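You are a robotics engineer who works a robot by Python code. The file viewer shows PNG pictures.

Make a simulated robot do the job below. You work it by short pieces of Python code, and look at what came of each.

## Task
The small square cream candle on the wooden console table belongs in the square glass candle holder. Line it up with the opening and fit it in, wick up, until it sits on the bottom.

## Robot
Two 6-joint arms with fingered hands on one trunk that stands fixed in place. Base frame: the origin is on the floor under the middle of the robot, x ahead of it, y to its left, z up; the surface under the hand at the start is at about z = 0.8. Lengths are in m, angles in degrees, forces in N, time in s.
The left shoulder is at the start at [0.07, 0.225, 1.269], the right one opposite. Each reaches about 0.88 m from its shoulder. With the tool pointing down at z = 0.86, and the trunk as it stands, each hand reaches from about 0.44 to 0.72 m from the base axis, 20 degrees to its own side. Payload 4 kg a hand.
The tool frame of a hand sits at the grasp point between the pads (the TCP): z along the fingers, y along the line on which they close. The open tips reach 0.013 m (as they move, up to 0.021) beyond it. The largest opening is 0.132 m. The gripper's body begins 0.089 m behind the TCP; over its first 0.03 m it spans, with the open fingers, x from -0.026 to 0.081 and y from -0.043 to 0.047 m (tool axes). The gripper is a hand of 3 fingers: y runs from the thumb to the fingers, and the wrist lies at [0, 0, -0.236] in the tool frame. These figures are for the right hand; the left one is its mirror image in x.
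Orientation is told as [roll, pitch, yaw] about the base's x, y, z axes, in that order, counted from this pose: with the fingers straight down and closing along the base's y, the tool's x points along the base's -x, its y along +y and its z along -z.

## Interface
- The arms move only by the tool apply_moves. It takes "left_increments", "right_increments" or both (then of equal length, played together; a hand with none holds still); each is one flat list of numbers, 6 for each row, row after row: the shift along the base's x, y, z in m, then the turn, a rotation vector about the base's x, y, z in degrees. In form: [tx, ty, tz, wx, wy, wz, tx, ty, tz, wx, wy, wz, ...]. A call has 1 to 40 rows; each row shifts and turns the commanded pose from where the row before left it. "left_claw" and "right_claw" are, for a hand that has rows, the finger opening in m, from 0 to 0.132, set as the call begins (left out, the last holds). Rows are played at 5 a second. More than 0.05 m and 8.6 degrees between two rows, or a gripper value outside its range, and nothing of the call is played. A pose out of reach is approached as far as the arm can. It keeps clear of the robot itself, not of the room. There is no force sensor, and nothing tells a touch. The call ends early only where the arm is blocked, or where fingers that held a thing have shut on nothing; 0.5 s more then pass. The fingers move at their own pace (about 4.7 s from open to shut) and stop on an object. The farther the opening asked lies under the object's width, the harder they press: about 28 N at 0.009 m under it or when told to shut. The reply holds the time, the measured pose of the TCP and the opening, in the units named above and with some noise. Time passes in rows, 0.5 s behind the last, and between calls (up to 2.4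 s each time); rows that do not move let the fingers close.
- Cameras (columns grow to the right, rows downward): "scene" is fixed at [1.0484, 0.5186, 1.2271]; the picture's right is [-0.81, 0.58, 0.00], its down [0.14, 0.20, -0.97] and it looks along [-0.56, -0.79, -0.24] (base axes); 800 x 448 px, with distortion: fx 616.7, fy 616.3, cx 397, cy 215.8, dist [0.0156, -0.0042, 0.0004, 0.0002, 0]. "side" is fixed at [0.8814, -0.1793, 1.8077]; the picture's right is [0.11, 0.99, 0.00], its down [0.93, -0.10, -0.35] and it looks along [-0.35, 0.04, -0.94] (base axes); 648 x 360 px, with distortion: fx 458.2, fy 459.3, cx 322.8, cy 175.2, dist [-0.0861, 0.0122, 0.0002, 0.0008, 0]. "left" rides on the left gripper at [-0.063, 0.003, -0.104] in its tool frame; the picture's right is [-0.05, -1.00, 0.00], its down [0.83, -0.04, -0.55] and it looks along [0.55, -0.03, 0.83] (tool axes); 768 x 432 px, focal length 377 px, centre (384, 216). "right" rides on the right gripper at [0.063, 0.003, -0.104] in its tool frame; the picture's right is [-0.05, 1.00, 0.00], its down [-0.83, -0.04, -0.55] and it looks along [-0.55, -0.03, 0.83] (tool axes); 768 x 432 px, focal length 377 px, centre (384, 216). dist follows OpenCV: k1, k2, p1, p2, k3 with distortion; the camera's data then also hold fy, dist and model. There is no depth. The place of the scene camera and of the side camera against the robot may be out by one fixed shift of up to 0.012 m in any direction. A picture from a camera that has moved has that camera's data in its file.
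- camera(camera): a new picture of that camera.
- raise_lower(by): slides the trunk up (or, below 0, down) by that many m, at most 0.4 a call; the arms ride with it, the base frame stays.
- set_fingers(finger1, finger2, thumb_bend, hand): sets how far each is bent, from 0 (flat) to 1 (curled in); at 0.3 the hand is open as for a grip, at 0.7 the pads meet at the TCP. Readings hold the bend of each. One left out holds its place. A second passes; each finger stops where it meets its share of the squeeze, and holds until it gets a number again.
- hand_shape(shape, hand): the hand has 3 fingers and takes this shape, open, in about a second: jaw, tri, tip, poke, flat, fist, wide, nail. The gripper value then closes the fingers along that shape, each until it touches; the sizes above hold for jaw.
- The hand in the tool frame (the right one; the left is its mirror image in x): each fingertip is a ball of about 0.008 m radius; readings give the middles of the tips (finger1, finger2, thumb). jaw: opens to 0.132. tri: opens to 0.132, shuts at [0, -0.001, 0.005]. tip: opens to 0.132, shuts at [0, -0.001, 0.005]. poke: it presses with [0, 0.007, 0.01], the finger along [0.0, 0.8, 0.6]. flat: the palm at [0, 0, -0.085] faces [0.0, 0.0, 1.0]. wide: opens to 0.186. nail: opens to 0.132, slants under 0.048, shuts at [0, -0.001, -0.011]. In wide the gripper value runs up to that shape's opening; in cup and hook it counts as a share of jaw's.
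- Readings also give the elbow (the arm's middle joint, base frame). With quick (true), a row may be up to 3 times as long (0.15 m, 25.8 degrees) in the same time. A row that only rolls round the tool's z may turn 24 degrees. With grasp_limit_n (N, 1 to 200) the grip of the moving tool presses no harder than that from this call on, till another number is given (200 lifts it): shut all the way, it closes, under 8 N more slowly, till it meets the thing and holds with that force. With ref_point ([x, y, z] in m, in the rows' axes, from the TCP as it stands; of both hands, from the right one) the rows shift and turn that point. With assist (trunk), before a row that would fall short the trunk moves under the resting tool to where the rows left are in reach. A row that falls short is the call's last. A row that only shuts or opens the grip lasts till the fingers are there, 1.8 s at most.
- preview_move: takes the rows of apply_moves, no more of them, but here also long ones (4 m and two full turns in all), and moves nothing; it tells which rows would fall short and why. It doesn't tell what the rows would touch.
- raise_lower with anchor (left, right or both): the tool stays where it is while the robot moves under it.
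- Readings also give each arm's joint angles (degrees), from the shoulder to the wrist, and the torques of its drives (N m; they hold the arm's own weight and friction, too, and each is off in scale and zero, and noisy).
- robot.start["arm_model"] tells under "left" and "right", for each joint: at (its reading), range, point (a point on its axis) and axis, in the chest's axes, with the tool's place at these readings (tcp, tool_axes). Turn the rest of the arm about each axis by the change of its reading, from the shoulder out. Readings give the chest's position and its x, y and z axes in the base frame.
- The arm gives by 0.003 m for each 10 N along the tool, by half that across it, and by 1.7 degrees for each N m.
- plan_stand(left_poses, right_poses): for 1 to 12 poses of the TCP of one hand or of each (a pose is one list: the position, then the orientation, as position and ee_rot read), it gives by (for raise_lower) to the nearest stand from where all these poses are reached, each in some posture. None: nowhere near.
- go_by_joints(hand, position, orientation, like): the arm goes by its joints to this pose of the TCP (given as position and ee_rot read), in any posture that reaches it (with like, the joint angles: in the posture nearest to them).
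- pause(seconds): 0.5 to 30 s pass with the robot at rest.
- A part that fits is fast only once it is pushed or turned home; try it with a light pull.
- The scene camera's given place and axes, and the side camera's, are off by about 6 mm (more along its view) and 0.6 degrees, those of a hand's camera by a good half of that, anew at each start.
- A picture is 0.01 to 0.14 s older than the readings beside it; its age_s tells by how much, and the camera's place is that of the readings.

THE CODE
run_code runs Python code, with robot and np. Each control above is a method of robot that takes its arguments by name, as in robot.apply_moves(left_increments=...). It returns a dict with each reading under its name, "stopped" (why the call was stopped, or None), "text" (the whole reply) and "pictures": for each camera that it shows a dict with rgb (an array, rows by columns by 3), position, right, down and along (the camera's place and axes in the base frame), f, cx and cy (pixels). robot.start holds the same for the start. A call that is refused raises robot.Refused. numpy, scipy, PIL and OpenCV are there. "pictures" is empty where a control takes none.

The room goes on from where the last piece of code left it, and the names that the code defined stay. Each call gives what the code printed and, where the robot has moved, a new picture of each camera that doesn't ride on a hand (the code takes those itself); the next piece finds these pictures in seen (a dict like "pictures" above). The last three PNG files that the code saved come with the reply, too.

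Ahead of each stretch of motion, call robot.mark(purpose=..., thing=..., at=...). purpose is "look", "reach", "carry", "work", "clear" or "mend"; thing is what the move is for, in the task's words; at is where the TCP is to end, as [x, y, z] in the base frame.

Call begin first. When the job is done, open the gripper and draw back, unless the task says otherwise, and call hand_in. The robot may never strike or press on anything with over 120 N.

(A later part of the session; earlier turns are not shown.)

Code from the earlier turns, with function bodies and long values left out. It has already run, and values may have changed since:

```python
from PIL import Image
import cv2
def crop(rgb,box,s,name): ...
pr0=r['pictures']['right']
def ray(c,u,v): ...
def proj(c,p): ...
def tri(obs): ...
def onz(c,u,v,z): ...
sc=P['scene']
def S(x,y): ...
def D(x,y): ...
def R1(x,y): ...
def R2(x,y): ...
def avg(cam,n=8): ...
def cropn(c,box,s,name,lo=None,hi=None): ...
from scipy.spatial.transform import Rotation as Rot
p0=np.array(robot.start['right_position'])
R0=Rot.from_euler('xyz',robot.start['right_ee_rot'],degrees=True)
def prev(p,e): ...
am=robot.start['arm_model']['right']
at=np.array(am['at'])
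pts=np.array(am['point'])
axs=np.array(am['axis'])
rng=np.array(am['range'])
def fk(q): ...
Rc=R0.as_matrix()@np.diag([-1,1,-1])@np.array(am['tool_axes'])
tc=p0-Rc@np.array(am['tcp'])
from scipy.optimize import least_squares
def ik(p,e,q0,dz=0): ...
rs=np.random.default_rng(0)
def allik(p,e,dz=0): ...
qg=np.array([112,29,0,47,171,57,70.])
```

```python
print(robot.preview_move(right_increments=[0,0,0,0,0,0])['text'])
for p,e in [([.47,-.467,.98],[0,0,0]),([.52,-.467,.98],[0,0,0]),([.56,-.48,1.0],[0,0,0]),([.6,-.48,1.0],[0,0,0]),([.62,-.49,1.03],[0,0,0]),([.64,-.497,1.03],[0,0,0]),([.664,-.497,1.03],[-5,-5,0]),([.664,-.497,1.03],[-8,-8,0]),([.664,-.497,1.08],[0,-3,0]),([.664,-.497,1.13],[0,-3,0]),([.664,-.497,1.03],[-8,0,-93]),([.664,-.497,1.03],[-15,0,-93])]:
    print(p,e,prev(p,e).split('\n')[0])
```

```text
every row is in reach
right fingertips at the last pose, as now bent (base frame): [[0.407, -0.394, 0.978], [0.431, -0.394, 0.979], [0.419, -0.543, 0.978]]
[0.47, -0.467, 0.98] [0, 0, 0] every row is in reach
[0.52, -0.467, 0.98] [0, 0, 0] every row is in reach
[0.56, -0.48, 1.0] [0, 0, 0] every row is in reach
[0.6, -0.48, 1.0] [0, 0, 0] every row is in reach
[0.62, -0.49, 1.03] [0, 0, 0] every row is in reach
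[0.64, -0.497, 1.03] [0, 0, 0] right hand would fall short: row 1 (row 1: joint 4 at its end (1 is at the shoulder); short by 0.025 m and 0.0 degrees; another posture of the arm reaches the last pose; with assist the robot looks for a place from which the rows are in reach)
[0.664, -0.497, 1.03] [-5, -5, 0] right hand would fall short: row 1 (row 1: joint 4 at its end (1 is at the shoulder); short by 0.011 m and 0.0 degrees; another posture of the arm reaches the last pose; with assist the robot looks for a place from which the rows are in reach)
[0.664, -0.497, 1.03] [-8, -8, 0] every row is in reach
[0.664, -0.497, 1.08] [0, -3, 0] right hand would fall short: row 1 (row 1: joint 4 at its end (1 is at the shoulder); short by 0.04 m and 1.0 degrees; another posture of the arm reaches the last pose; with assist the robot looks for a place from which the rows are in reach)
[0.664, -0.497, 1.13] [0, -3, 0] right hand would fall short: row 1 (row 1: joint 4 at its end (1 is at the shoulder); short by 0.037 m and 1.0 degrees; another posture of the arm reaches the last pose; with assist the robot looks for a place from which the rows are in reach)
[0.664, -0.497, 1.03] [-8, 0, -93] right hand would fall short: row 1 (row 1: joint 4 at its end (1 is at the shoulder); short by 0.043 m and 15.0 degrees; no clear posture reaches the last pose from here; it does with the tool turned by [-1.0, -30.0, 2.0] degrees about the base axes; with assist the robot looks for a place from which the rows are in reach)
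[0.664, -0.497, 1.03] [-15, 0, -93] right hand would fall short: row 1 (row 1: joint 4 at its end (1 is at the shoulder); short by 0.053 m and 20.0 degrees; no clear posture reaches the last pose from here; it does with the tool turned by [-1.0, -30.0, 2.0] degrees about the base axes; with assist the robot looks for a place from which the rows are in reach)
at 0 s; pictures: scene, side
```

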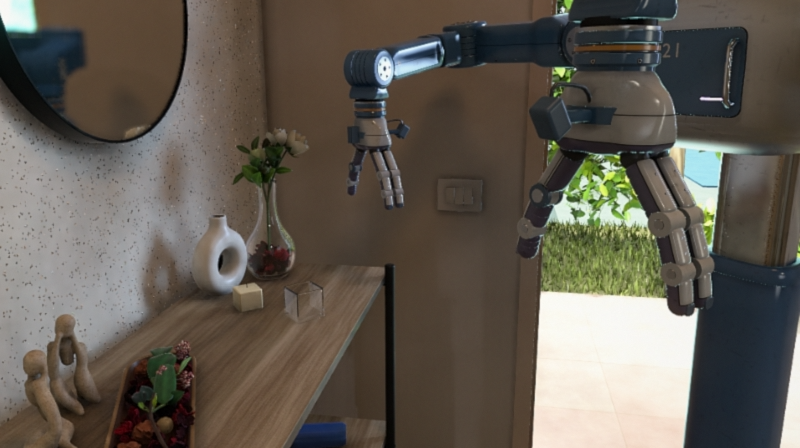

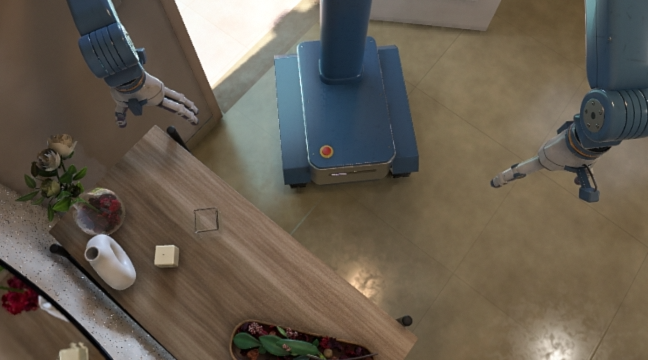

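```python
def ori(yaw,lean,side=0): # lean about closing axis: negative -> fingers point to the tool's -x; 
    return Rot.from_euler('xyz',[side,lean,yaw],degrees=True)
for lean in (6,8,10,12):
    e=[0,lean,87]
    print('toolz',(ori(87,lean).as_matrix()@np.diag([-1,1,-1]))[:,2])
    for dz in (-.2,-.25,-.3):
        q,err=ik(np.array([.664,-.497,.842]),e,np.array([112,29,0,47,161,57,-15.]),dz)
        q2,err=ik(np.array([.599,-.403,.88]),[0,lean,91.5],np.array([112,29,0,47,161,57,-15.]),dz)
        print(lean,dz,q.round(0),q2.round(0),prev([.664+.007-dz*.02,-.497+.002,.842-dz],e).split('\n')[0][:130])
```

```text
toolz [-0.0055 -0.1044 -0.9945]
6 -0.2 [113.  25.   0.  39. 164.  70. -15.] [138.  22.   0.  80. 153.  56.  -2.] right hand would fall short: row 1 (row 1: joint 4 at its end (1 is at the shoulder); short by 0.058 m and 19.0 degrees; no clear 
6 -0.25 [117.  25.   0.  37. 163.  76. -16.] [143.  22.   0.  78. 154.  63.  -3.] right hand would fall short: row 1 (row 1: joint 4 at its end (1 is at the shoulder); short by 0.056 m and 18.0 degrees; no clear 
6 -0.3 [119.  24.   0.  31. 163.  83. -17.] [146.  21.   0.  74. 156.  70.  -5.] right hand would fall short: row 1 (row 1: joint 4 at its end (1 is at the shoulder); short by 0.057 m and 16.0 degrees; no clear 
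toolz [-0.0073 -0.139  -0.9903]
8 -0.2 [114.  24.   0.  41. 162.  68. -13.] [138.  21.   0.  81. 152.  56.  -0.] right hand would fall short: row 1 (row 1: joint 4 at its end (1 is at the shoulder); short by 0.049 m and 16.0 degrees; no clear 
8 -0.25 [118.  24.   0.  39. 161.  74. -14.] [143.  21.   0.  78. 153.  62.  -2.] right hand would fall short: row 1 (row 1: joint 4 at its end (1 is at the shoulder); short by 0.044 m and 13.0 degrees; no clear 
8 -0.3 [120.  24.   0.  34. 161.  81. -15.] [146.  20.   0.  75. 154.  69.  -4.] right hand would fall short: row 1 (row 1: joint 4 at its end (1 is at the shoulder); short by 0.047 m and 13.0 degrees; no clear 
toolz [-0.0091 -0.1734 -0.9848]
10 -0.2 [115.  24.   0.  43. 159.  67. -11.] [138.  20.   0.  81. 150.  55.   2.] right hand would fall short: row 1 (row 1: joint 4 at its end (1 is at the shoulder); short by 0.037 m and 12.0 degrees; no clear 
10 -0.25 [119.  24.   0.  41. 159.  73. -12.] [143.  20.   0.  79. 151.  62.  -0.] right hand would fall short: row 1 (row 1: joint 4 at its end (1 is at the shoulder); short by 0.035 m and 11.0 degrees; no clear 
10 -0.3 [121.  23.   0.  36. 159.  79. -14.] [146.  19.   0.  76. 153.  68.  -2.] right hand would fall short: row 1 (row 1: joint 4 at its end (1 is at the shoulder); short by 0.038 m and 11.0 degrees; no clear 
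toolz [-0.0109 -0.2076 -0.9781]
12 -0.2 [116.  23.   0.  45. 157.  66. -10.] [138.  19.   0.  82. 148.  55.   4.] right hand would fall short: row 1 (row 1: joint 4 at its end (1 is at the shoulder); short by 0.025 m and 8.0 degrees; no clear p
12 -0.25 [120.  23.   0.  43. 156.  71. -11.] [143.  19.   0.  80. 150.  61.   2.] right hand would fall short: row 1 (row 1: joint 4 at its end (1 is at the shoulder); short by 0.023 m and 7.0 degrees; no clear p
12 -0.3 [122.  22.   0.  39. 157.  78. -12.] [146.  18.   0.  76. 151.  68.  -1.] right hand would fall short: row 1 (row 1: joint 4 at its end (1 is at the shoulder); short by 0.028 m and 8.0 degrees; no clear p
at 0 s; pictures: scene, side
```

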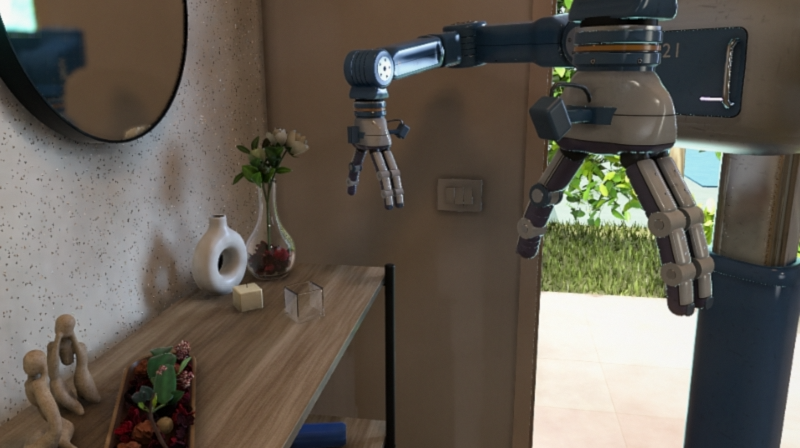

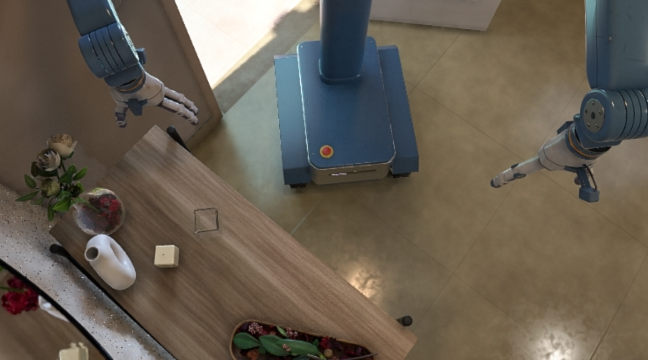

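```python
print(robot.preview_move(left_increments=[0,0,0,0,0,0])['text'])
def bound(y,z,e,lo=.58,hi=.74):
    for i in range(6):
        m=(lo+hi)/2
        if prev([m+.007,y+.0025,z-.0025],e).startswith('every'): lo=m
        else: hi=m
    return lo
for e in ([0,0,-3],[0,-8,-3],[0,-16,-3],[-6,-6,-3],[0,8,87],[0,12,87],[-4,8,87]):
    for z in (1.04,1.10,1.16):
        x=bound(-.497,z,e)
        q,err=ik(np.array([x,-.497,z]),e,np.array([112,29,0,47,161,57,70-e[2]]))
        print(e,z,round(x,3),q.round(1))
```

```text
every row is in reach
left fingertips at the last pose, as now bent (base frame): [[0.67, 0.299, 1.063], [0.646, 0.299, 1.063], [0.658, 0.15, 1.064]]
[0, 0, -3] 1.04 0.615 [125.2  32.1   0.   58.4 160.4  63.   74.8]
[0, 0, -3] 1.1 0.62 [129.3  31.    0.   54.4 160.3  70.8  74.6]
[0, 0, -3] 1.16 0.62 [132.5  29.7   0.   49.4 160.5  78.9  73.9]
[0, -8, -3] 1.04 0.632 [128.7  33.9   0.   64.4 159.2  52.7  75.7]
[0, -8, -3] 1.1 0.642 [132.   32.1   0.   59.1 160.3  61.1  75.1]
[0, -8, -3] 1.16 0.642 [135.6  30.8   0.   54.5 160.5  69.1  74.7]
[0, -16, -3] 1.04 0.65 [131.4  35.8   0.   69.6 157.9  42.3  76.3]
[0, -16, -3] 1.1 0.66 [135.2  33.9   0.   65.  159.1  50.5  75.9]
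[0, -16, -3] 1.16 0.665 [138.1  32.    0.   59.4 160.5  58.9  75.1]
[-6, -6, -3] 1.04 0.665 [120.5  27.3   0.   52.4 160.6  57.8  77.8]
[-6, -6, -3] 1.1 0.67 [124.2  26.4   0.   48.  160.6  65.7  76.9]
[-6, -6, -3] 1.16 0.67 [127.   25.4   0.   42.3 160.9  74.   75.6]
[0, 8, 87] 1.04 0.63 [123.6  27.8   0.   58.  154.6  61.   -8.9]
[0, 8, 87] 1.1 0.635 [127.7  26.9   0.   54.1 155.   68.7 -10.3]
[0, 8, 87] 1.16 0.635 [131.   25.8   0.   49.2 155.5  76.6 -12.1]
[0, 12, 87] 1.04 0.65 [119.4  24.5   0.   52.  154.3  62.7  -7.5]
[0, 12, 87] 1.1 0.655 [123.1  23.7   0.   47.6 154.7  70.3  -9.5]
[0, 12, 87] 1.16 0.65 [127.6  23.3   0.   44.8 154.2  77.3 -11.1]
[-4, 8, 87] 1.04 0.642 [124.6  28.2   0.   59.8 154.5  56.3  -8.6]
[-4, 8, 87] 1.1 0.647 [128.7  27.2   0.   56.  155.   64.  -10. ]
[-4, 8, 87] 1.16 0.645 [132.9  26.4   0.   52.4 155.1  71.5 -11.4]
at 0 s; pictures: scene, side
```

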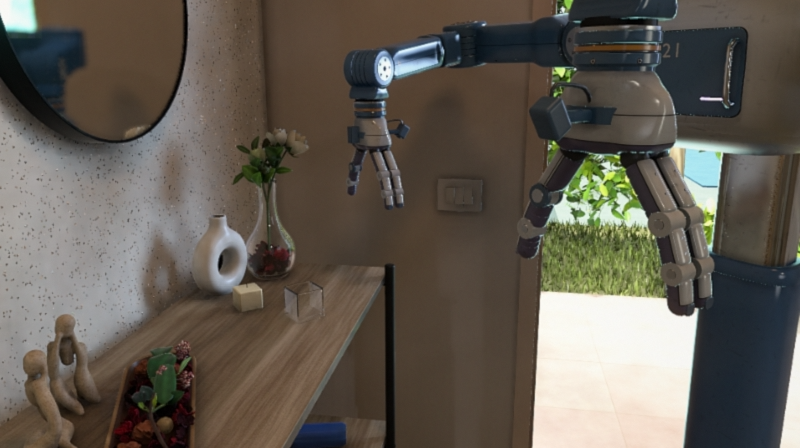

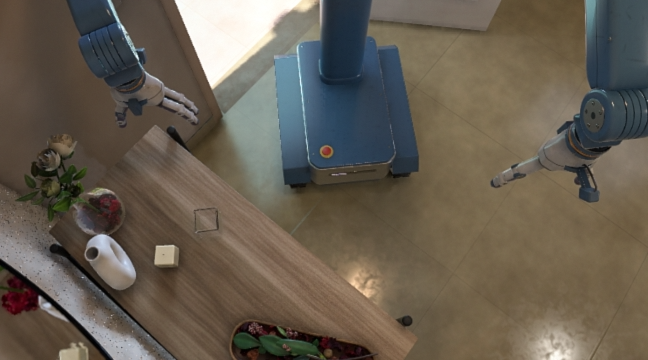

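```python
pc0=np.array([.419,-.4685,.983]);Rc0=Rot.identity()
def prevs(wps):
    p=pc0;R=Rc0;d=[]
    for w,e in wps:
        Rn=Rot.from_euler('xyz',e,degrees=True)
        d+=list(np.array(w)-p)+list((Rn*R.inv()).as_rotvec(degrees=True));p=np.array(w);R=Rn
    return robot.preview_move(right_increments=[float(x) for x in d])['text']
def bound2(y,z,e,lo=.58,hi=.74):
    for i in range(6):
        m=(lo+hi)/2
        if prevs([([.56,y,z],e),([m,y,z],e)]).startswith('every'): lo=m
        else: hi=m
    return lo
for e in ([0,0,-3],[0,-16,-3],[0,-20,-3],[-3,-12,-3],[-6,-6,-3],[0,0,87],[0,8,87],[0,12,87],[0,15,87]):
    for z in (1.11,):
        x=bound2(-.497,z,e)
        q,err=ik(np.array([x,-.497,z]),e,np.array([112,29,0,47,161,57,70-e[2]]))
        print(e,z,round(x,3),q.round(1),prevs([([.56,-.497,z],e),([x+.005,-.497,z],e)]))
```

```text
[0, 0, -3] 1.11 0.62 [130.   30.8   0.   53.8 160.2  72.1  74.5] right hand would fall short: row 2 (row 2: joint 4 at its end (1 is at the shoulder); short by 0.008 m and 0.0 degrees; another posture of the arm reaches the last pose; with assist the robot looks for a place from which the rows are in reach)
right fingertips at the last pose, as now bent (base frame): [[0.617, -0.422, 1.105], [0.641, -0.423, 1.106], [0.621, -0.572, 1.105]]
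[0, -16, -3] 1.11 0.662 [135.4  33.4   0.   63.7 159.6  52.   75.6] right hand would fall short: row 2 (row 2: joint 4 at its end (1 is at the shoulder); short by 0.008 m and 0.0 degrees; another posture of the arm reaches the last pose; with assist the robot looks for a place from which the rows are in reach)
right fingertips at the last pose, as now bent (base frame): [[0.661, -0.422, 1.102], [0.684, -0.424, 1.11], [0.665, -0.572, 1.105]]
[0, -20, -3] 1.11 0.672 [136.4  34.2   0.   66.  159.4  46.8  75.7] right hand would fall short: row 2 (row 2: joint 4 at its end (1 is at the shoulder); short by 0.009 m and 0.0 degrees; another posture of the arm reaches the last pose; with assist the robot looks for a place from which the rows are in reach)
right fingertips at the last pose, as now bent (base frame): [[0.672, -0.422, 1.101], [0.694, -0.424, 1.111], [0.675, -0.572, 1.105]]
[-3, -12, -3] 1.11 0.67 [130.6  29.7   0.   56.6 160.3  57.9  76.6] right hand would fall short: row 2 (row 2: joint 4 at its end (1 is at the shoulder); short by 0.008 m and 0.0 degrees; another posture of the arm reaches the last pose; with assist the robot looks for a place from which the rows are in reach)
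right fingertips at the last pose, as now bent (base frame): [[0.669, -0.423, 1.099], [0.692, -0.424, 1.105], [0.671, -0.572, 1.109]]
[-6, -6, -3] 1.11 0.67 [124.8  26.3   0.   47.4 160.6  66.9  76.8] right hand would fall short: row 2 (row 2: joint 4 at its end (1 is at the shoulder); short by 0.008 m and 0.0 degrees; another posture of the arm reaches the last pose; with assist the robot looks for a place from which the rows are in reach)
right fingertips at the last pose, as now bent (base frame): [[0.668, -0.423, 1.096], [0.692, -0.424, 1.1], [0.671, -0.572, 1.113]]
[0, 0, 87] 1.11 0.6 [135.2  33.2   0.   61.7 156.   69.3 -13.1] right hand would fall short: row 2 (row 2: joint 4 at its end (1 is at the shoulder); short by 0.008 m and 0.0 degrees; another posture of the arm reaches the last pose; with assist the robot looks for a place from which the rows are in reach)
right fingertips at the last pose, as now bent (base frame): [[0.53, -0.505, 1.105], [0.532, -0.481, 1.106], [0.68, -0.5, 1.105]]
[0, 8, 87] 1.11 0.64 [127.   26.2   0.   51.3 156.   70.8 -11.2] right hand would fall short: row 2 (row 2: joint 4 at its end (1 is at the shoulder); short by 0.008 m and 0.0 degrees; another posture of the arm reaches the last pose; with assist the robot looks for a place from which the rows are in reach)
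right fingertips at the last pose, as now bent (base frame): [[0.57, -0.505, 1.107], [0.571, -0.481, 1.105], [0.72, -0.501, 1.105]]
[0, 12, 87] 1.11 0.657 [122.9  23.4   0.   45.6 155.2  72.1 -10.1] right hand would fall short: row 2 (row 2: joint 4 at its end (1 is at the shoulder); short by 0.007 m and 0.0 degrees; no clear posture reaches the last pose from here; it does with the tool turned by [-1.0, -15.0, 2.0] degrees about the base axes; with assist the robot looks for a place from which the rows are in reach)
right fingertips at the last pose, as now bent (base frame): [[0.588, -0.505, 1.108], [0.589, -0.482, 1.104], [0.737, -0.502, 1.105]]
[0, 15, 87] 1.11 0.665 [121.4  21.8   0.   43.8 153.5  72.2  -8.7] right hand would fall short: row 2 (row 2: joint 4 at its end (1 is at the shoulder); short by 0.007 m and 0.0 degrees; no clear posture reaches the last pose from here; it does with the tool turned by [-1.0, -15.0, 3.0] degrees about the base axes; with assist the robot looks for a place from which the rows are in reach)
right fingertips at the last pose, as now bent (base frame): [[0.595, -0.505, 1.108], [0.596, -0.482, 1.103], [0.745, -0.502, 1.105]]
at 0 s; pictures: scene, side
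```

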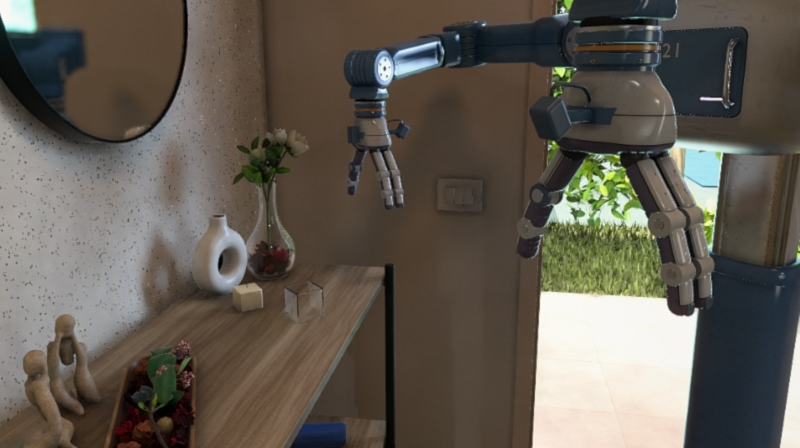

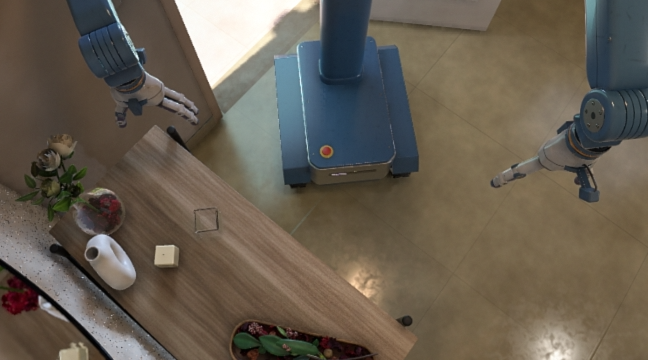

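```python
for w in ([.57,-.465,.95],[.585,-.465,.95],[.6,-.47,.95]):
    print(w,prevs([(w,[0,12,87])]))
    for dz in (0,-.1,-.22):
        q,err=ik(np.array(w),[0,12,87],np.array([130,29,0,77,151,57,0.]),dz);print(dz,q.round(0),err)
for dz in (-.15,-.18,-.22,-.25):
    for w in ([.664,-.497,.842],[.664,-.497,.91],[.599,-.403,.91],[.599,-.403,.87],[.58,-.403,.99]):
        q,err=ik(np.array(w)-[dz*.038,0,0],[0,12,88],np.array([130,29,0,77,151,57,0.]),dz);print(dz,w,q.round(0))
```

```text
[0.57, -0.465, 0.95] every row is in reach
right fingertips at the last pose, as now bent (base frame): [[0.495, -0.473, 0.948], [0.496, -0.45, 0.944], [0.645, -0.47, 0.945]]
0 [125.  29.   0.  82. 138.  42.  11.] 4.5332467153298576e-13
-0.1 [139.  30.   0.  84. 138.  54.   8.] 3.361693070577869e-09
-0.22 [149.  28.   0.  79. 142.  68.   2.] 2.2918288496394034e-10
[0.585, -0.465, 0.95] every row is in reach
right fingertips at the last pose, as now bent (base frame): [[0.51, -0.473, 0.948], [0.511, -0.45, 0.944], [0.66, -0.47, 0.945]]
0 [123.  27.   0.  78. 142.  44.   8.] 3.254606062142429e-14
-0.1 [136.  28.   0.  80. 141.  54.   6.] 4.885315053565872e-10
-0.22 [146.  26.   0.  74. 145.  69.   0.] 3.3752124808213137e-10
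[0.6, -0.47, 0.95] every row is in reach
right fingertips at the last pose, as now bent (base frame): [[0.525, -0.478, 0.948], [0.526, -0.455, 0.944], [0.675, -0.475, 0.945]]
0 [120.  26.   0.  72. 146.  45.   4.] 1.2061641980056292e-14
-0.1 [133.  27.   0.  75. 144.  56.   3.] 3.28096711641455e-09
-0.22 [143.  25.   0.  69. 147.  70.  -2.] 4.857112139668778e-10
-0.15 [0.664, -0.497, 0.842] [109.  23.   0.  41. 160.  63. -11.]
-0.15 [0.664, -0.497, 0.91] [116.  23.   0.  42. 158.  69. -11.]
-0.15 [0.599, -0.403, 0.91] [135.  19.   0.  80. 149.  54.   7.]
-0.15 [0.599, -0.403, 0.87] [131.  19.   0.  80. 149.  50.   8.]
-0.15 [0.58, -0.403, 0.99] [146.  19.   0.  82. 149.  62.   6.]
-0.18 [0.664, -0.497, 0.842] [112.  23.   0.  41. 159.  65. -11.]
-0.18 [0.664, -0.497, 0.91] [117.  23.   0.  39. 158.  73. -12.]
-0.18 [0.599, -0.403, 0.91] [138.  18.   0.  79. 150.  58.   6.]
-0.18 [0.599, -0.403, 0.87] [134.  19.   0.  80. 149.  53.   7.]
-0.18 [0.58, -0.403, 0.99] [147.  19.   0.  80. 150.  66.   4.]
-0.22 [0.664, -0.497, 0.842] [115.  23.   0.  40. 158.  70. -12.]
-0.22 [0.664, -0.497, 0.91] [119.  22.   0.  35. 158.  78. -14.]
-0.22 [0.599, -0.403, 0.91] [141.  18.   0.  77. 151.  63.   4.]
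-0.22 [0.599, -0.403, 0.87] [137.  18.   0.  78. 150.  58.   5.]
-0.22 [0.58, -0.403, 0.99] [149.  18.   0.  76. 152.  72.   2.]
-0.25 [0.664, -0.497, 0.842] [117.  22.   0.  38. 158.  74. -13.]
-0.25 [0.664, -0.497, 0.91] [118.  21.   0.  28. 159.  84. -16.]
-0.25 [0.599, -0.403, 0.91] [143.  17.   0.  74. 152.  67.   2.]
-0.25 [0.599, -0.403, 0.87] [140.  18.   0.  77. 151.  62.   4.]
-0.25 [0.58, -0.403, 0.99] [150.  17.   0.  72. 153.  76.  -0.]
at 0 s; pictures: scene, side
```

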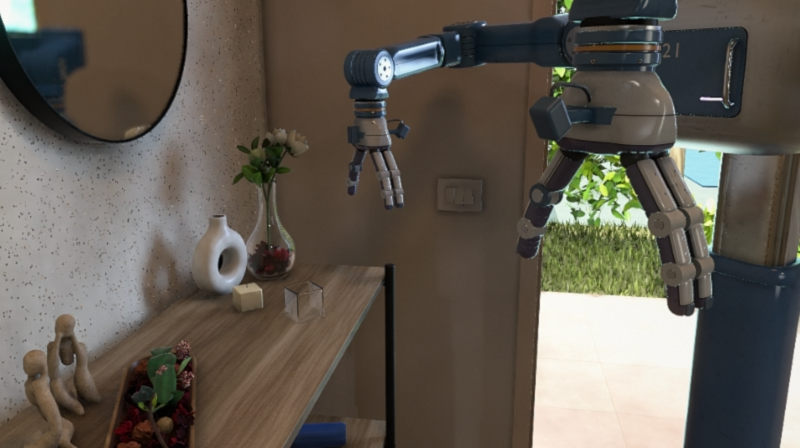

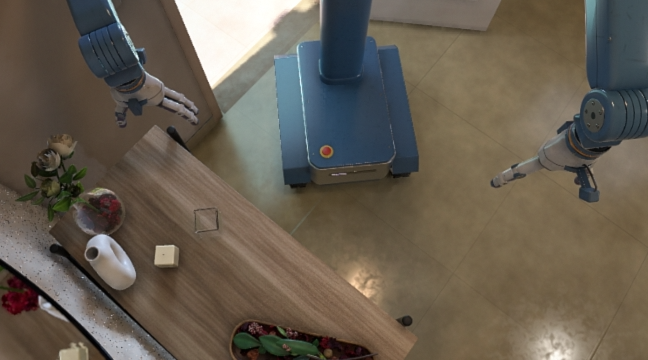

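```python
from scipy.spatial.transform import Slerp
cmd={'p':pc0.copy(),'R':Rot.identity()}
def rows_to(p,e,n,via=None):
    R1=Rot.from_euler('xyz',e,degrees=True) if not isinstance(e,Rot) else e
    sl=Slerp([0,1],Rot.concatenate([cmd['R'],R1]))
    t=np.linspace(0,1,n+1); s=0.5*t+0.5*(3*t**2-2*t**3)
    C=[cmd['p']]+([np.array(v) for v in via] if via else [])+[np.array(p)]
    def bez(u):
        c=list(C)
        while len(c)>1: c=[(1-u)*a+u*b for a,b in zip(c[:-1],c[1:])]
        return c[0]
    d=[]
    for a,b in zip(s[:-1],s[1:]):
        d+=list(bez(b)-bez(a))+list((sl(min(b,1))*sl(a).inv()).as_rotvec(degrees=True))
    return [float(x) for x in d],R1
def show(r):
    for k in ['stopped','clock','right_position','right_ee_rot','right_gripper_width','right_bend','right_fingertips','right_joint angles','right_joint torques','chest position','chest axes']:
        print(k,r.get(k))
def go(p,e,n,via=None,**kw):
    d,R1=rows_to(p,e,n,via)
    r=robot.apply_moves(right_increments=d,**kw)
    cmd['p']=np.array(p,float);cmd['R']=R1
    show(r);return r
robot.mark(purpose='reach',thing='square cream candle',at=[0.664,-0.497,0.84])
r1=go([.60,-.465,.955],[0,12,87],15,right_claw=0.07)
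pr1=robot.camera(camera='right')['pictures']['right']
Image.fromarray(pr1['rgb']).save('c.png')
print({a:b for a,b in pr1.items() if a!='rgb'})
print(robot.preview_move(right_increments=[0]*6)['text'])
```

```text
stopped None
clock 4.2
right_position [0.6003, -0.4643, 0.9564]
right_ee_rot [1.1, 8.5, 87.3]
right_gripper_width 0.0703
right_bend [0.49, 0.49, 0.49]
right_fingertips [[0.0116, 0.0428, 0.0047], [-0.012, 0.0431, 0.0049], [-0.0007, -0.0449, 0.0044]]
right_joint angles [120.8, 26.8, 0.0, 70.9, 150.8, 47.9, -0.8]
right_joint torques [15.16, -3.37, -0.09, -6.52, 0.0, -0.19, -0.07]
chest position [0.0238, 0.0003, 1.2683]
chest axes [[0.9998, 0.0, -0.0192], [0.0, 1.0, 0.0001], [0.0192, -0.0001, 0.9998]]
{'position': array([ 0.5947, -0.5107,  1.0683]), 'right': array([-0.9943,  0.1054,  0.0104]), 'down': array([0.0998, 0.899 , 0.4262]), 'along': array([ 0.0355,  0.4249, -0.9046]), 'f': 377.4, 'cx': 384.0, 'cy': 216.0, 'age_s': 0.073}
every row is in reach
right fingertips at the last pose, as now bent (base frame): [[0.556, -0.475, 0.952], [0.557, -0.451, 0.949], [0.644, -0.468, 0.95]]
at 4 s; pictures: scene, side, c.png
```

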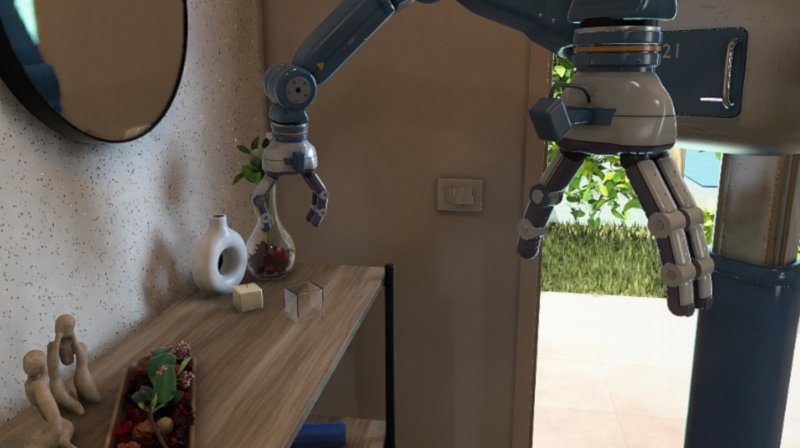

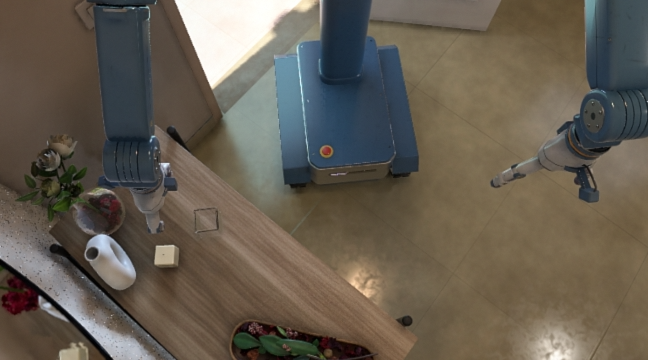

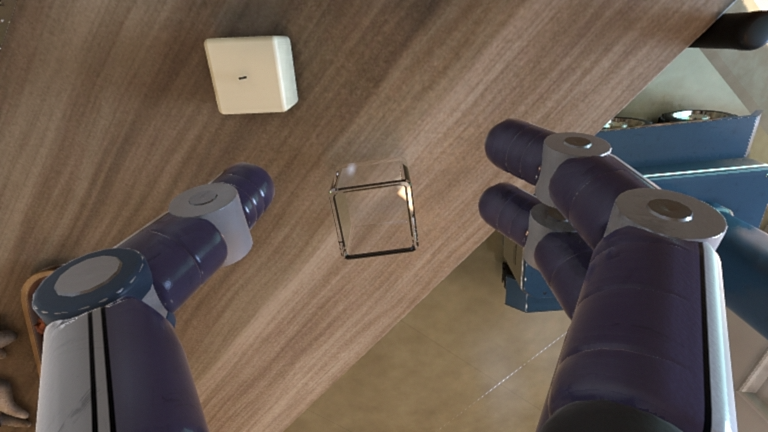

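```python
crop(pr1['rgb'],(195,25,310,125),9,'a.png')
crop(pr1['rgb'],(320,150,430,270),9,'b.png')
crop(seen['scene']['rgb'],(230,120,350,240),8,'c.png')
sc1=seen['scene'];sd1=seen['side']
```

```text
at 4 s; pictures: a.png, b.png, c.png
```

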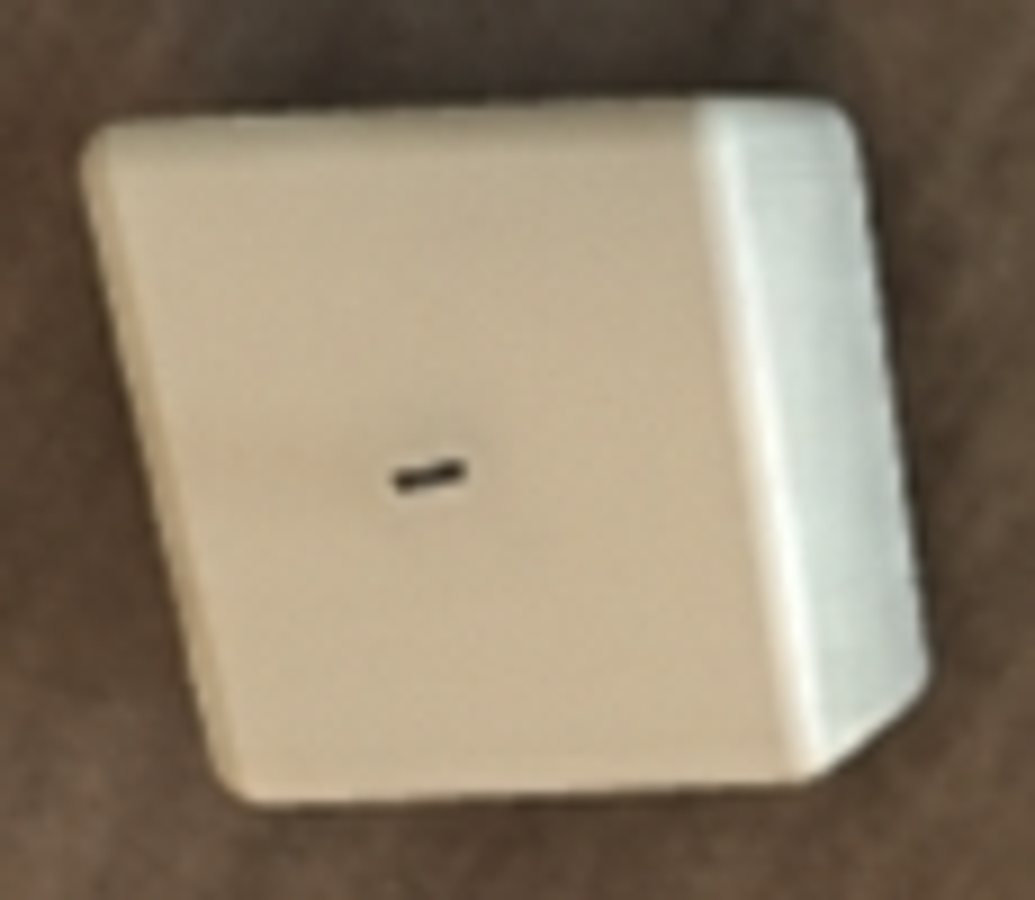

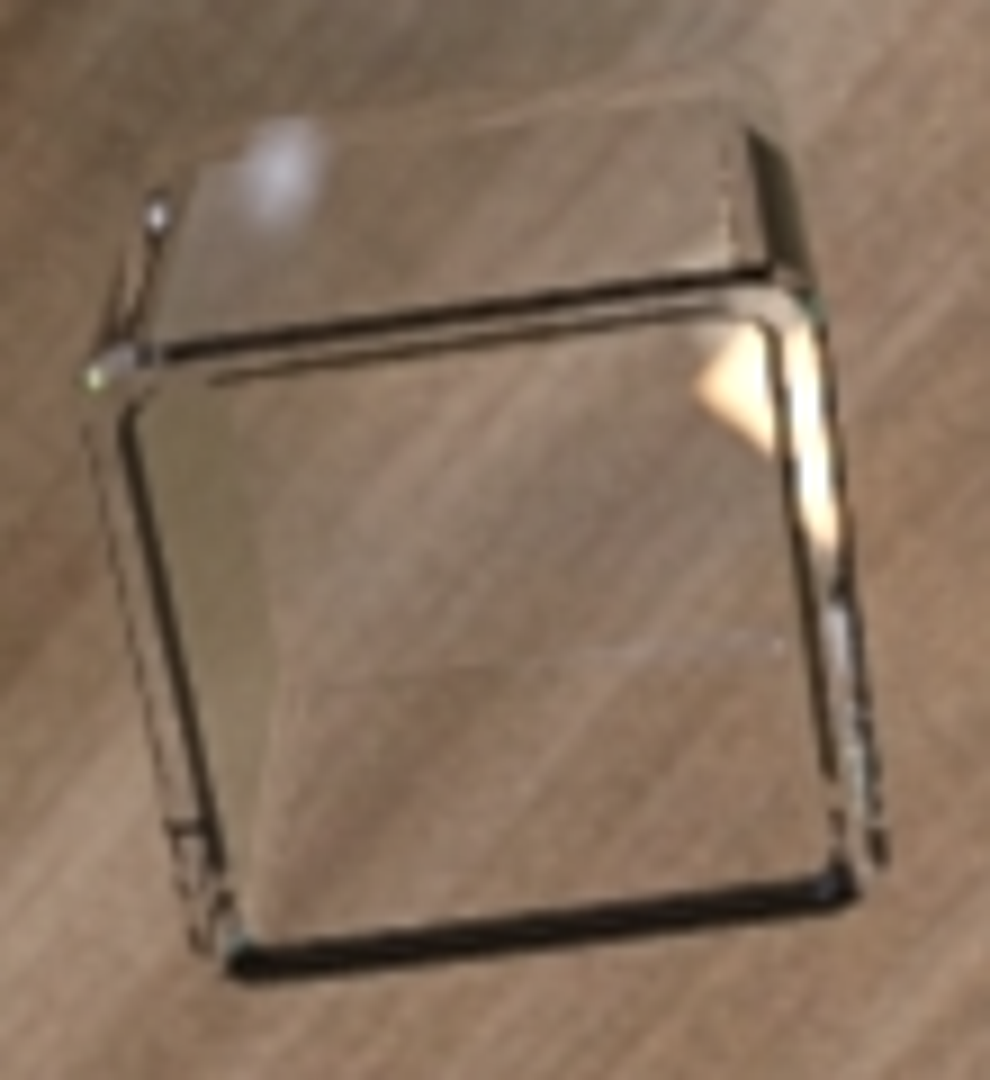

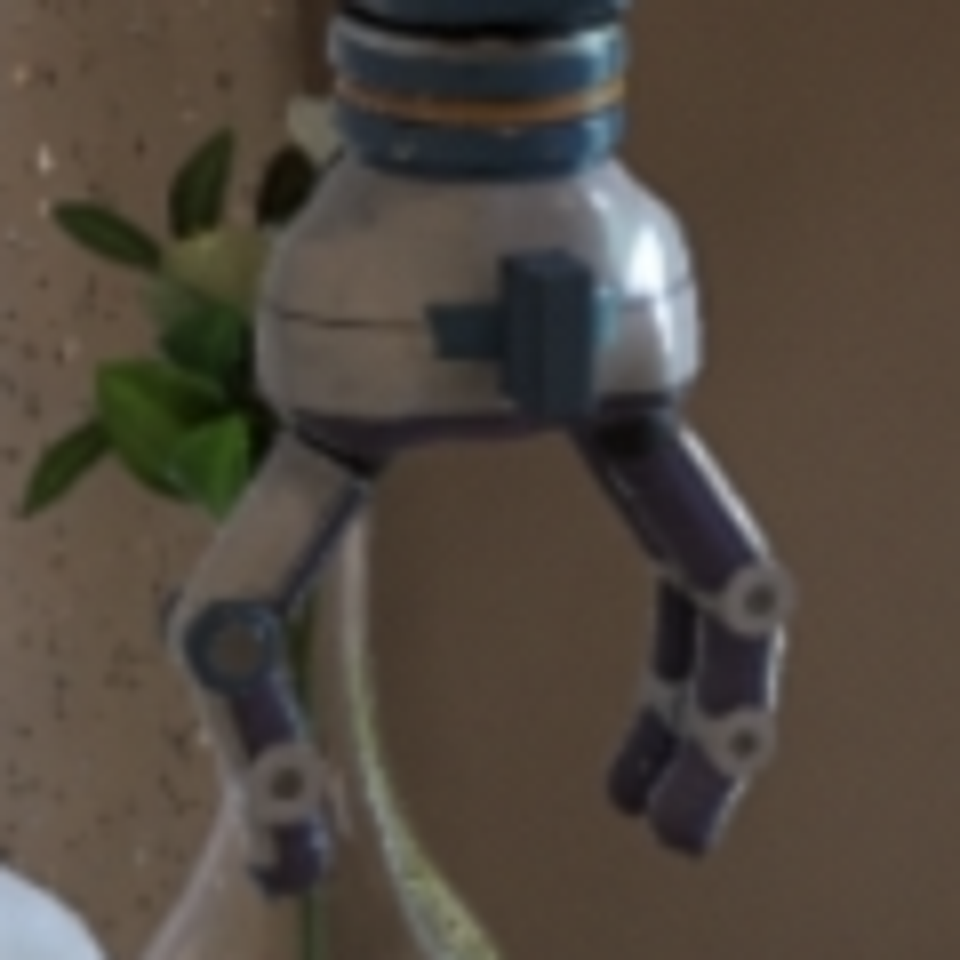

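```python
def ortho(c,z,x0,x1,y0,y1,res):
    xs=np.arange(x0,x1,res);ys=np.arange(y0,y1,res)
    X,Y=np.meshgrid(xs,ys,indexing='ij')
    uv=projf(c,np.stack([X.ravel(),Y.ravel(),np.full(X.size,z)],1)).astype(np.float32)
    return cv2.remap(c['rgb'],uv[:,0].reshape(X.shape),uv[:,1].reshape(X.shape),cv2.INTER_CUBIC)
def projf(c,p):
    p=np.atleast_2d(p)-c['position']
    Z=p@c['along'];x=p@c['right']/Z;y=p@c['down']/Z
    if 'dist' in c:
        k1,k2,p1,p2,k3=c['dist'];r2=x*x+y*y;g=1+k1*r2+k2*r2**2+k3*r2**3
        x,y=x*g+2*p1*x*y+p2*(r2+2*x*x),y*g+p1*(r2+2*y*y)+2*p2*x*y
    return np.stack([c['cx']+c['f']*x,c['cy']+c.get('fy',c['f'])*y],1)
def A1(x,y):return (pr1,195+x/9-.5,25+y/9-.5)
def B1(x,y):return (pr1,320+x/9-.5,150+y/9-.5)
print('wick base',tri([A1(458,471),R1(432,685)]),'tip',tri([A1(400,481),R1(430,765)]))
for a,b in zip([(75,122),(228,808),(820,782),(722,95)],[(197,830),(685,835),(688,515),(178,510)]): print(tri([A1(*a),R1(*b)]),onz(*A1(*a),.835))
for a,b in zip([(75,355),(200,990),(895,905),(815,262)],[(190,893),(755,855),(790,440),(185,475)]): print(tri([B1(*a),R2(*b)]),onz(*B1(*a),.85))
Image.fromarray(np.hstack([ortho(c,.8,.42,.74,-.58,-.30,.0005) for c in (pr0,pr1)])).save('a.png')
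Image.fromarray(np.hstack([ortho(c,.85,.56,.64,-.44,-.36,.0001) for c in (pr0,pr1)])).save('b.png')
Image.fromarray(np.hstack([ortho(c,.835,.625,.705,-.54,-.46,.0001) for c in (pr0,pr1)])).save('c.png')
```

```text
wick base (array([ 0.6773, -0.4983,  0.8264]), [np.float64(7.774971954063053e-06), np.float64(7.774971954237145e-06)]) tip (array([ 0.6788, -0.4983,  0.8336]), [np.float64(0.00011171142513107377), np.float64(0.00011171142513110643)])
(array([ 0.6966, -0.5211,  0.8254]), [np.float64(0.0004267477280255542), np.float64(0.0004267477280257456)]) [ 0.6925 -0.5211  0.835 ]
(array([ 0.6995, -0.4779,  0.8252]), [np.float64(0.0003403554275023181), np.float64(0.00034035542750213783)]) [ 0.6952 -0.4795  0.835 ]
(array([ 0.6579, -0.4755,  0.8257]), [np.float64(0.00014443794039784244), np.float64(0.0001444379403978119)]) [ 0.6555 -0.477   0.835 ]
(array([ 0.6548, -0.5182,  0.8261]), [np.float64(0.0004581633944130739), np.float64(0.00045816339441308724)]) [ 0.6525 -0.5184  0.835 ]
(array([ 0.6376, -0.4265,  0.841 ]), [np.float64(0.0005051293569998482), np.float64(0.0005051293569998319)]) [ 0.6358 -0.4304  0.85  ]
(array([ 0.6369, -0.3732,  0.8398]), [np.float64(0.0002629604747350397), np.float64(0.00026296047473499325)]) [ 0.6351 -0.379   0.85  ]
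(array([ 0.5823, -0.3769,  0.8434]), [np.float64(0.0002600648101473009), np.float64(0.0002600648101473168)]) [ 0.5827 -0.3806  0.85  ]
(array([ 0.5845, -0.4284,  0.8423]), [np.float64(0.000350585736810825), np.float64(0.0003505857368107932)]) [ 0.5848 -0.4315  0.85  ]
at 4 s; pictures: a.png, b.png, c.png
```

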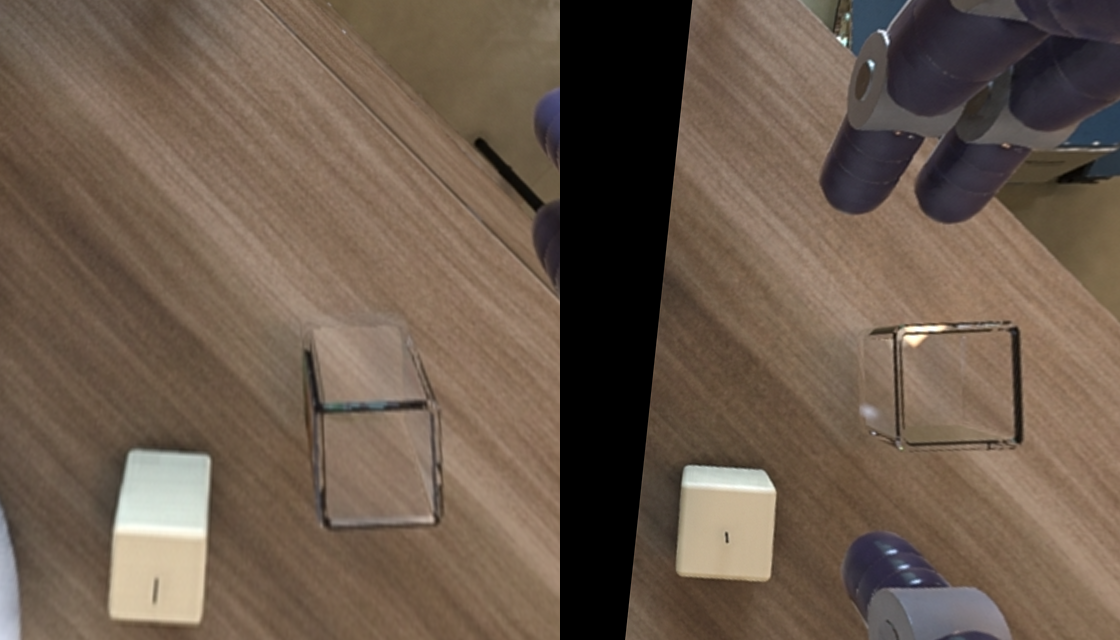

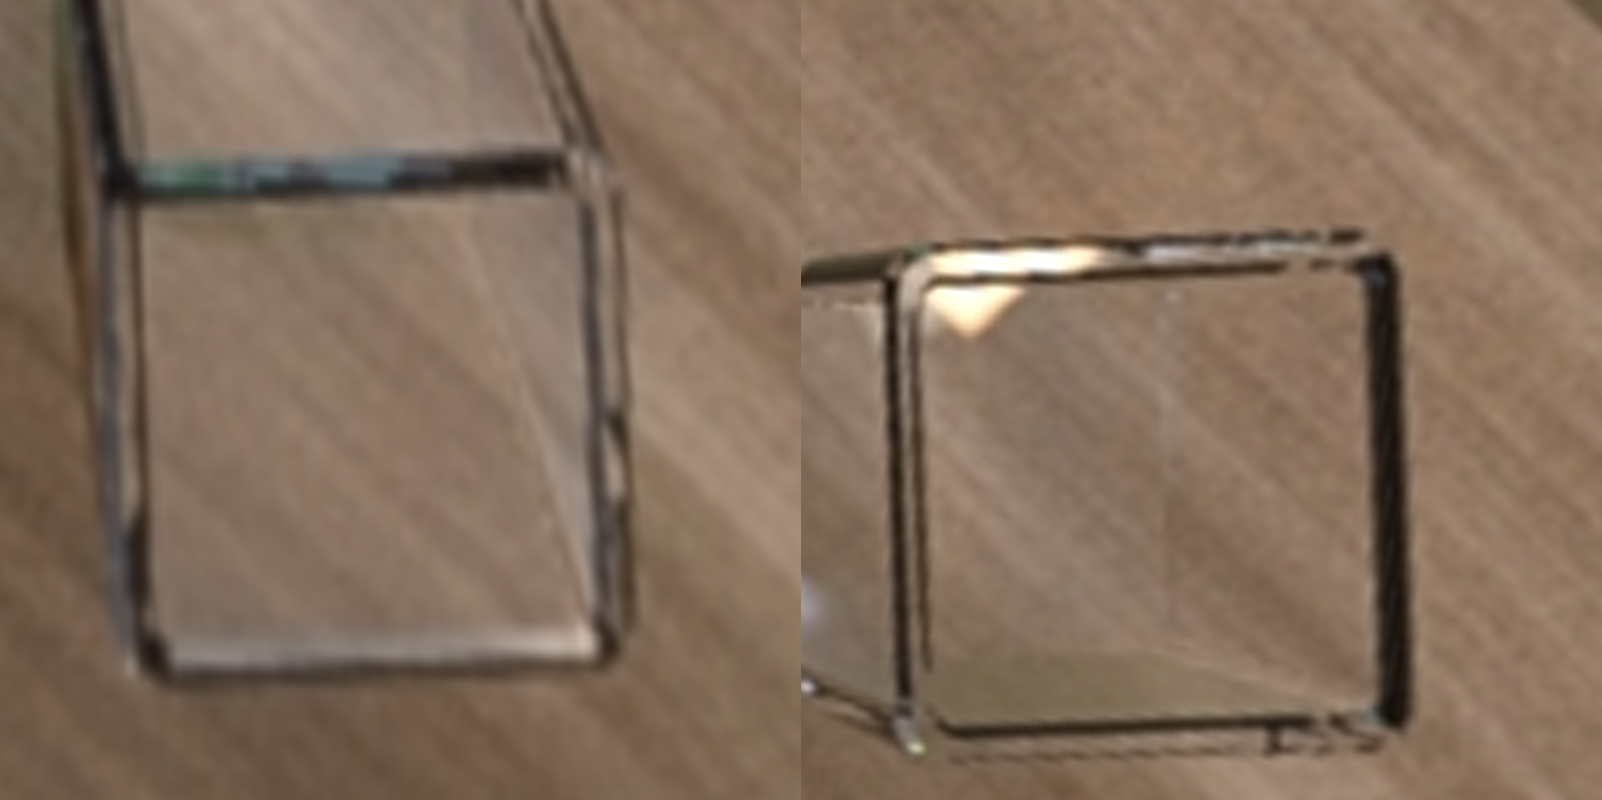

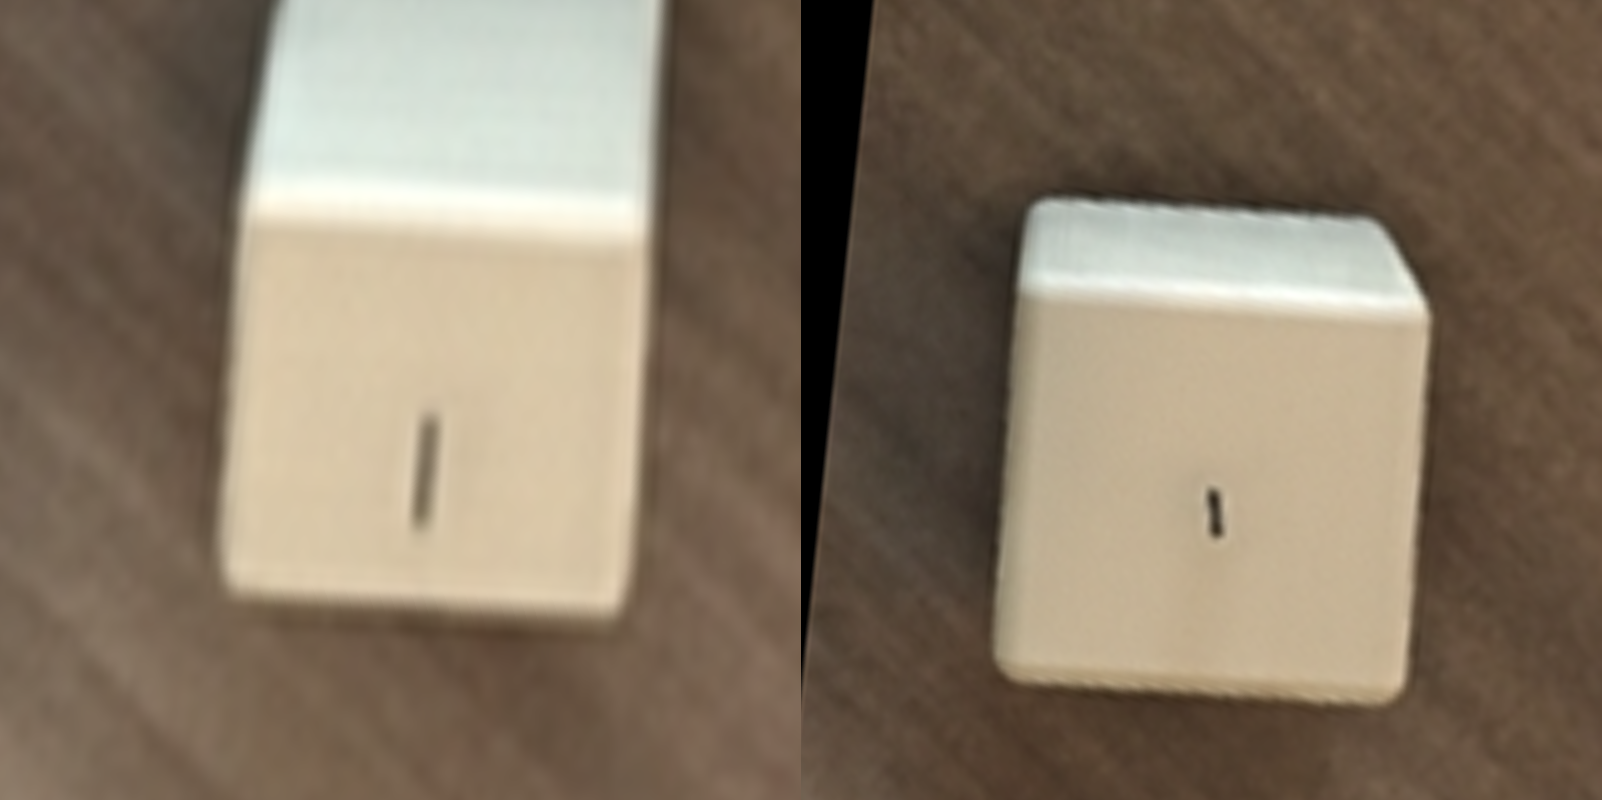

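```python
from PIL import ImageDraw
F=np.diag([-1,1,-1.])
def toolpose(r,h='right'): return np.array(r[h+'_position']),Rot.from_euler('xyz',r[h+'_ee_rot'],degrees=True).as_matrix()@F
def tipsw(r,h='right'):
    p,R=toolpose(r,h);return np.array(r[h+'_fingertips'])@R.T+p
def sphere_outline(c,p,rad=.008):
    d=p-c['position'];L=np.linalg.norm(d);d=d/L
    a=np.cross(d,[0.1,0.3,1]);a/=np.linalg.norm(a);b=np.cross(d,a)
    t=np.linspace(0,2*np.pi,60)
    rr=rad*L/np.sqrt(L*L-rad*rad)
    return p+rr*(np.outer(np.cos(t),a)+np.outer(np.sin(t),b))
def overlay(c,box,s,polys,gain=1,cols=None):
    a=np.clip(c['rgb'].astype(float)*gain,0,255).astype(np.uint8)
    im=Image.fromarray(a).crop(box);im=im.resize((im.width*s,im.height*s),Image.BICUBIC)
    dr=ImageDraw.Draw(im)
    for i,pl in enumerate(polys):
        uv=(projf(c,pl)+.5-np.array(box[:2]))*s
        dr.line([tuple(x) for x in uv],fill=(cols[i] if cols else (0,255,0)),width=1)
    return im
def cat(ims,name,vert=False):
    if vert:
        o=Image.new('RGB',(max(i.width for i in ims),sum(i.height for i in ims)));y=0
        for i in ims:o.paste(i,(0,y));y+=i.height
    else:
        o=Image.new('RGB',(sum(i.width for i in ims),max(i.height for i in ims)));x=0
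        for i in ims:o.paste(i,(x,0));x+=i.width
    o.save(name)
T1=tipsw(r1);T0=tipsw(robot.start)
cat([overlay(pr1,b,6,[sphere_outline(pr1,t) for t in T1],1.6) for b in [(190,110,300,260),(460,110,570,260)]],'a.png')
cat([overlay(pr0,b,6,[sphere_outline(pr0,t) for t in T0],1.3) for b in [(100,100,210,250),(550,100,660,250)]],'b.png')
cat([overlay(sc1,(245,180,335,245),8,[sphere_outline(sc1,t) for t in T1],2),overlay(sc,(335,160,425,225),8,[sphere_outline(sc,t) for t in T0],2)],'c.png')
for r,c in ((robot.start,pr0),(r1,pr1)):
    p,R=toolpose(r);print(R.T@(c['position']-p),R.T@c['right'],R.T@c['along'])
```

```text
[ 0.0642  0.0038 -0.1045] [-0.0532  0.9986  0.0001] [-0.5517 -0.0295  0.8335]
[ 0.0626  0.0054 -0.1037] [-0.0563  0.9983  0.0002] [-0.5551 -0.0314  0.8312]
at 4 s; pictures: a.png, b.png, c.png
```

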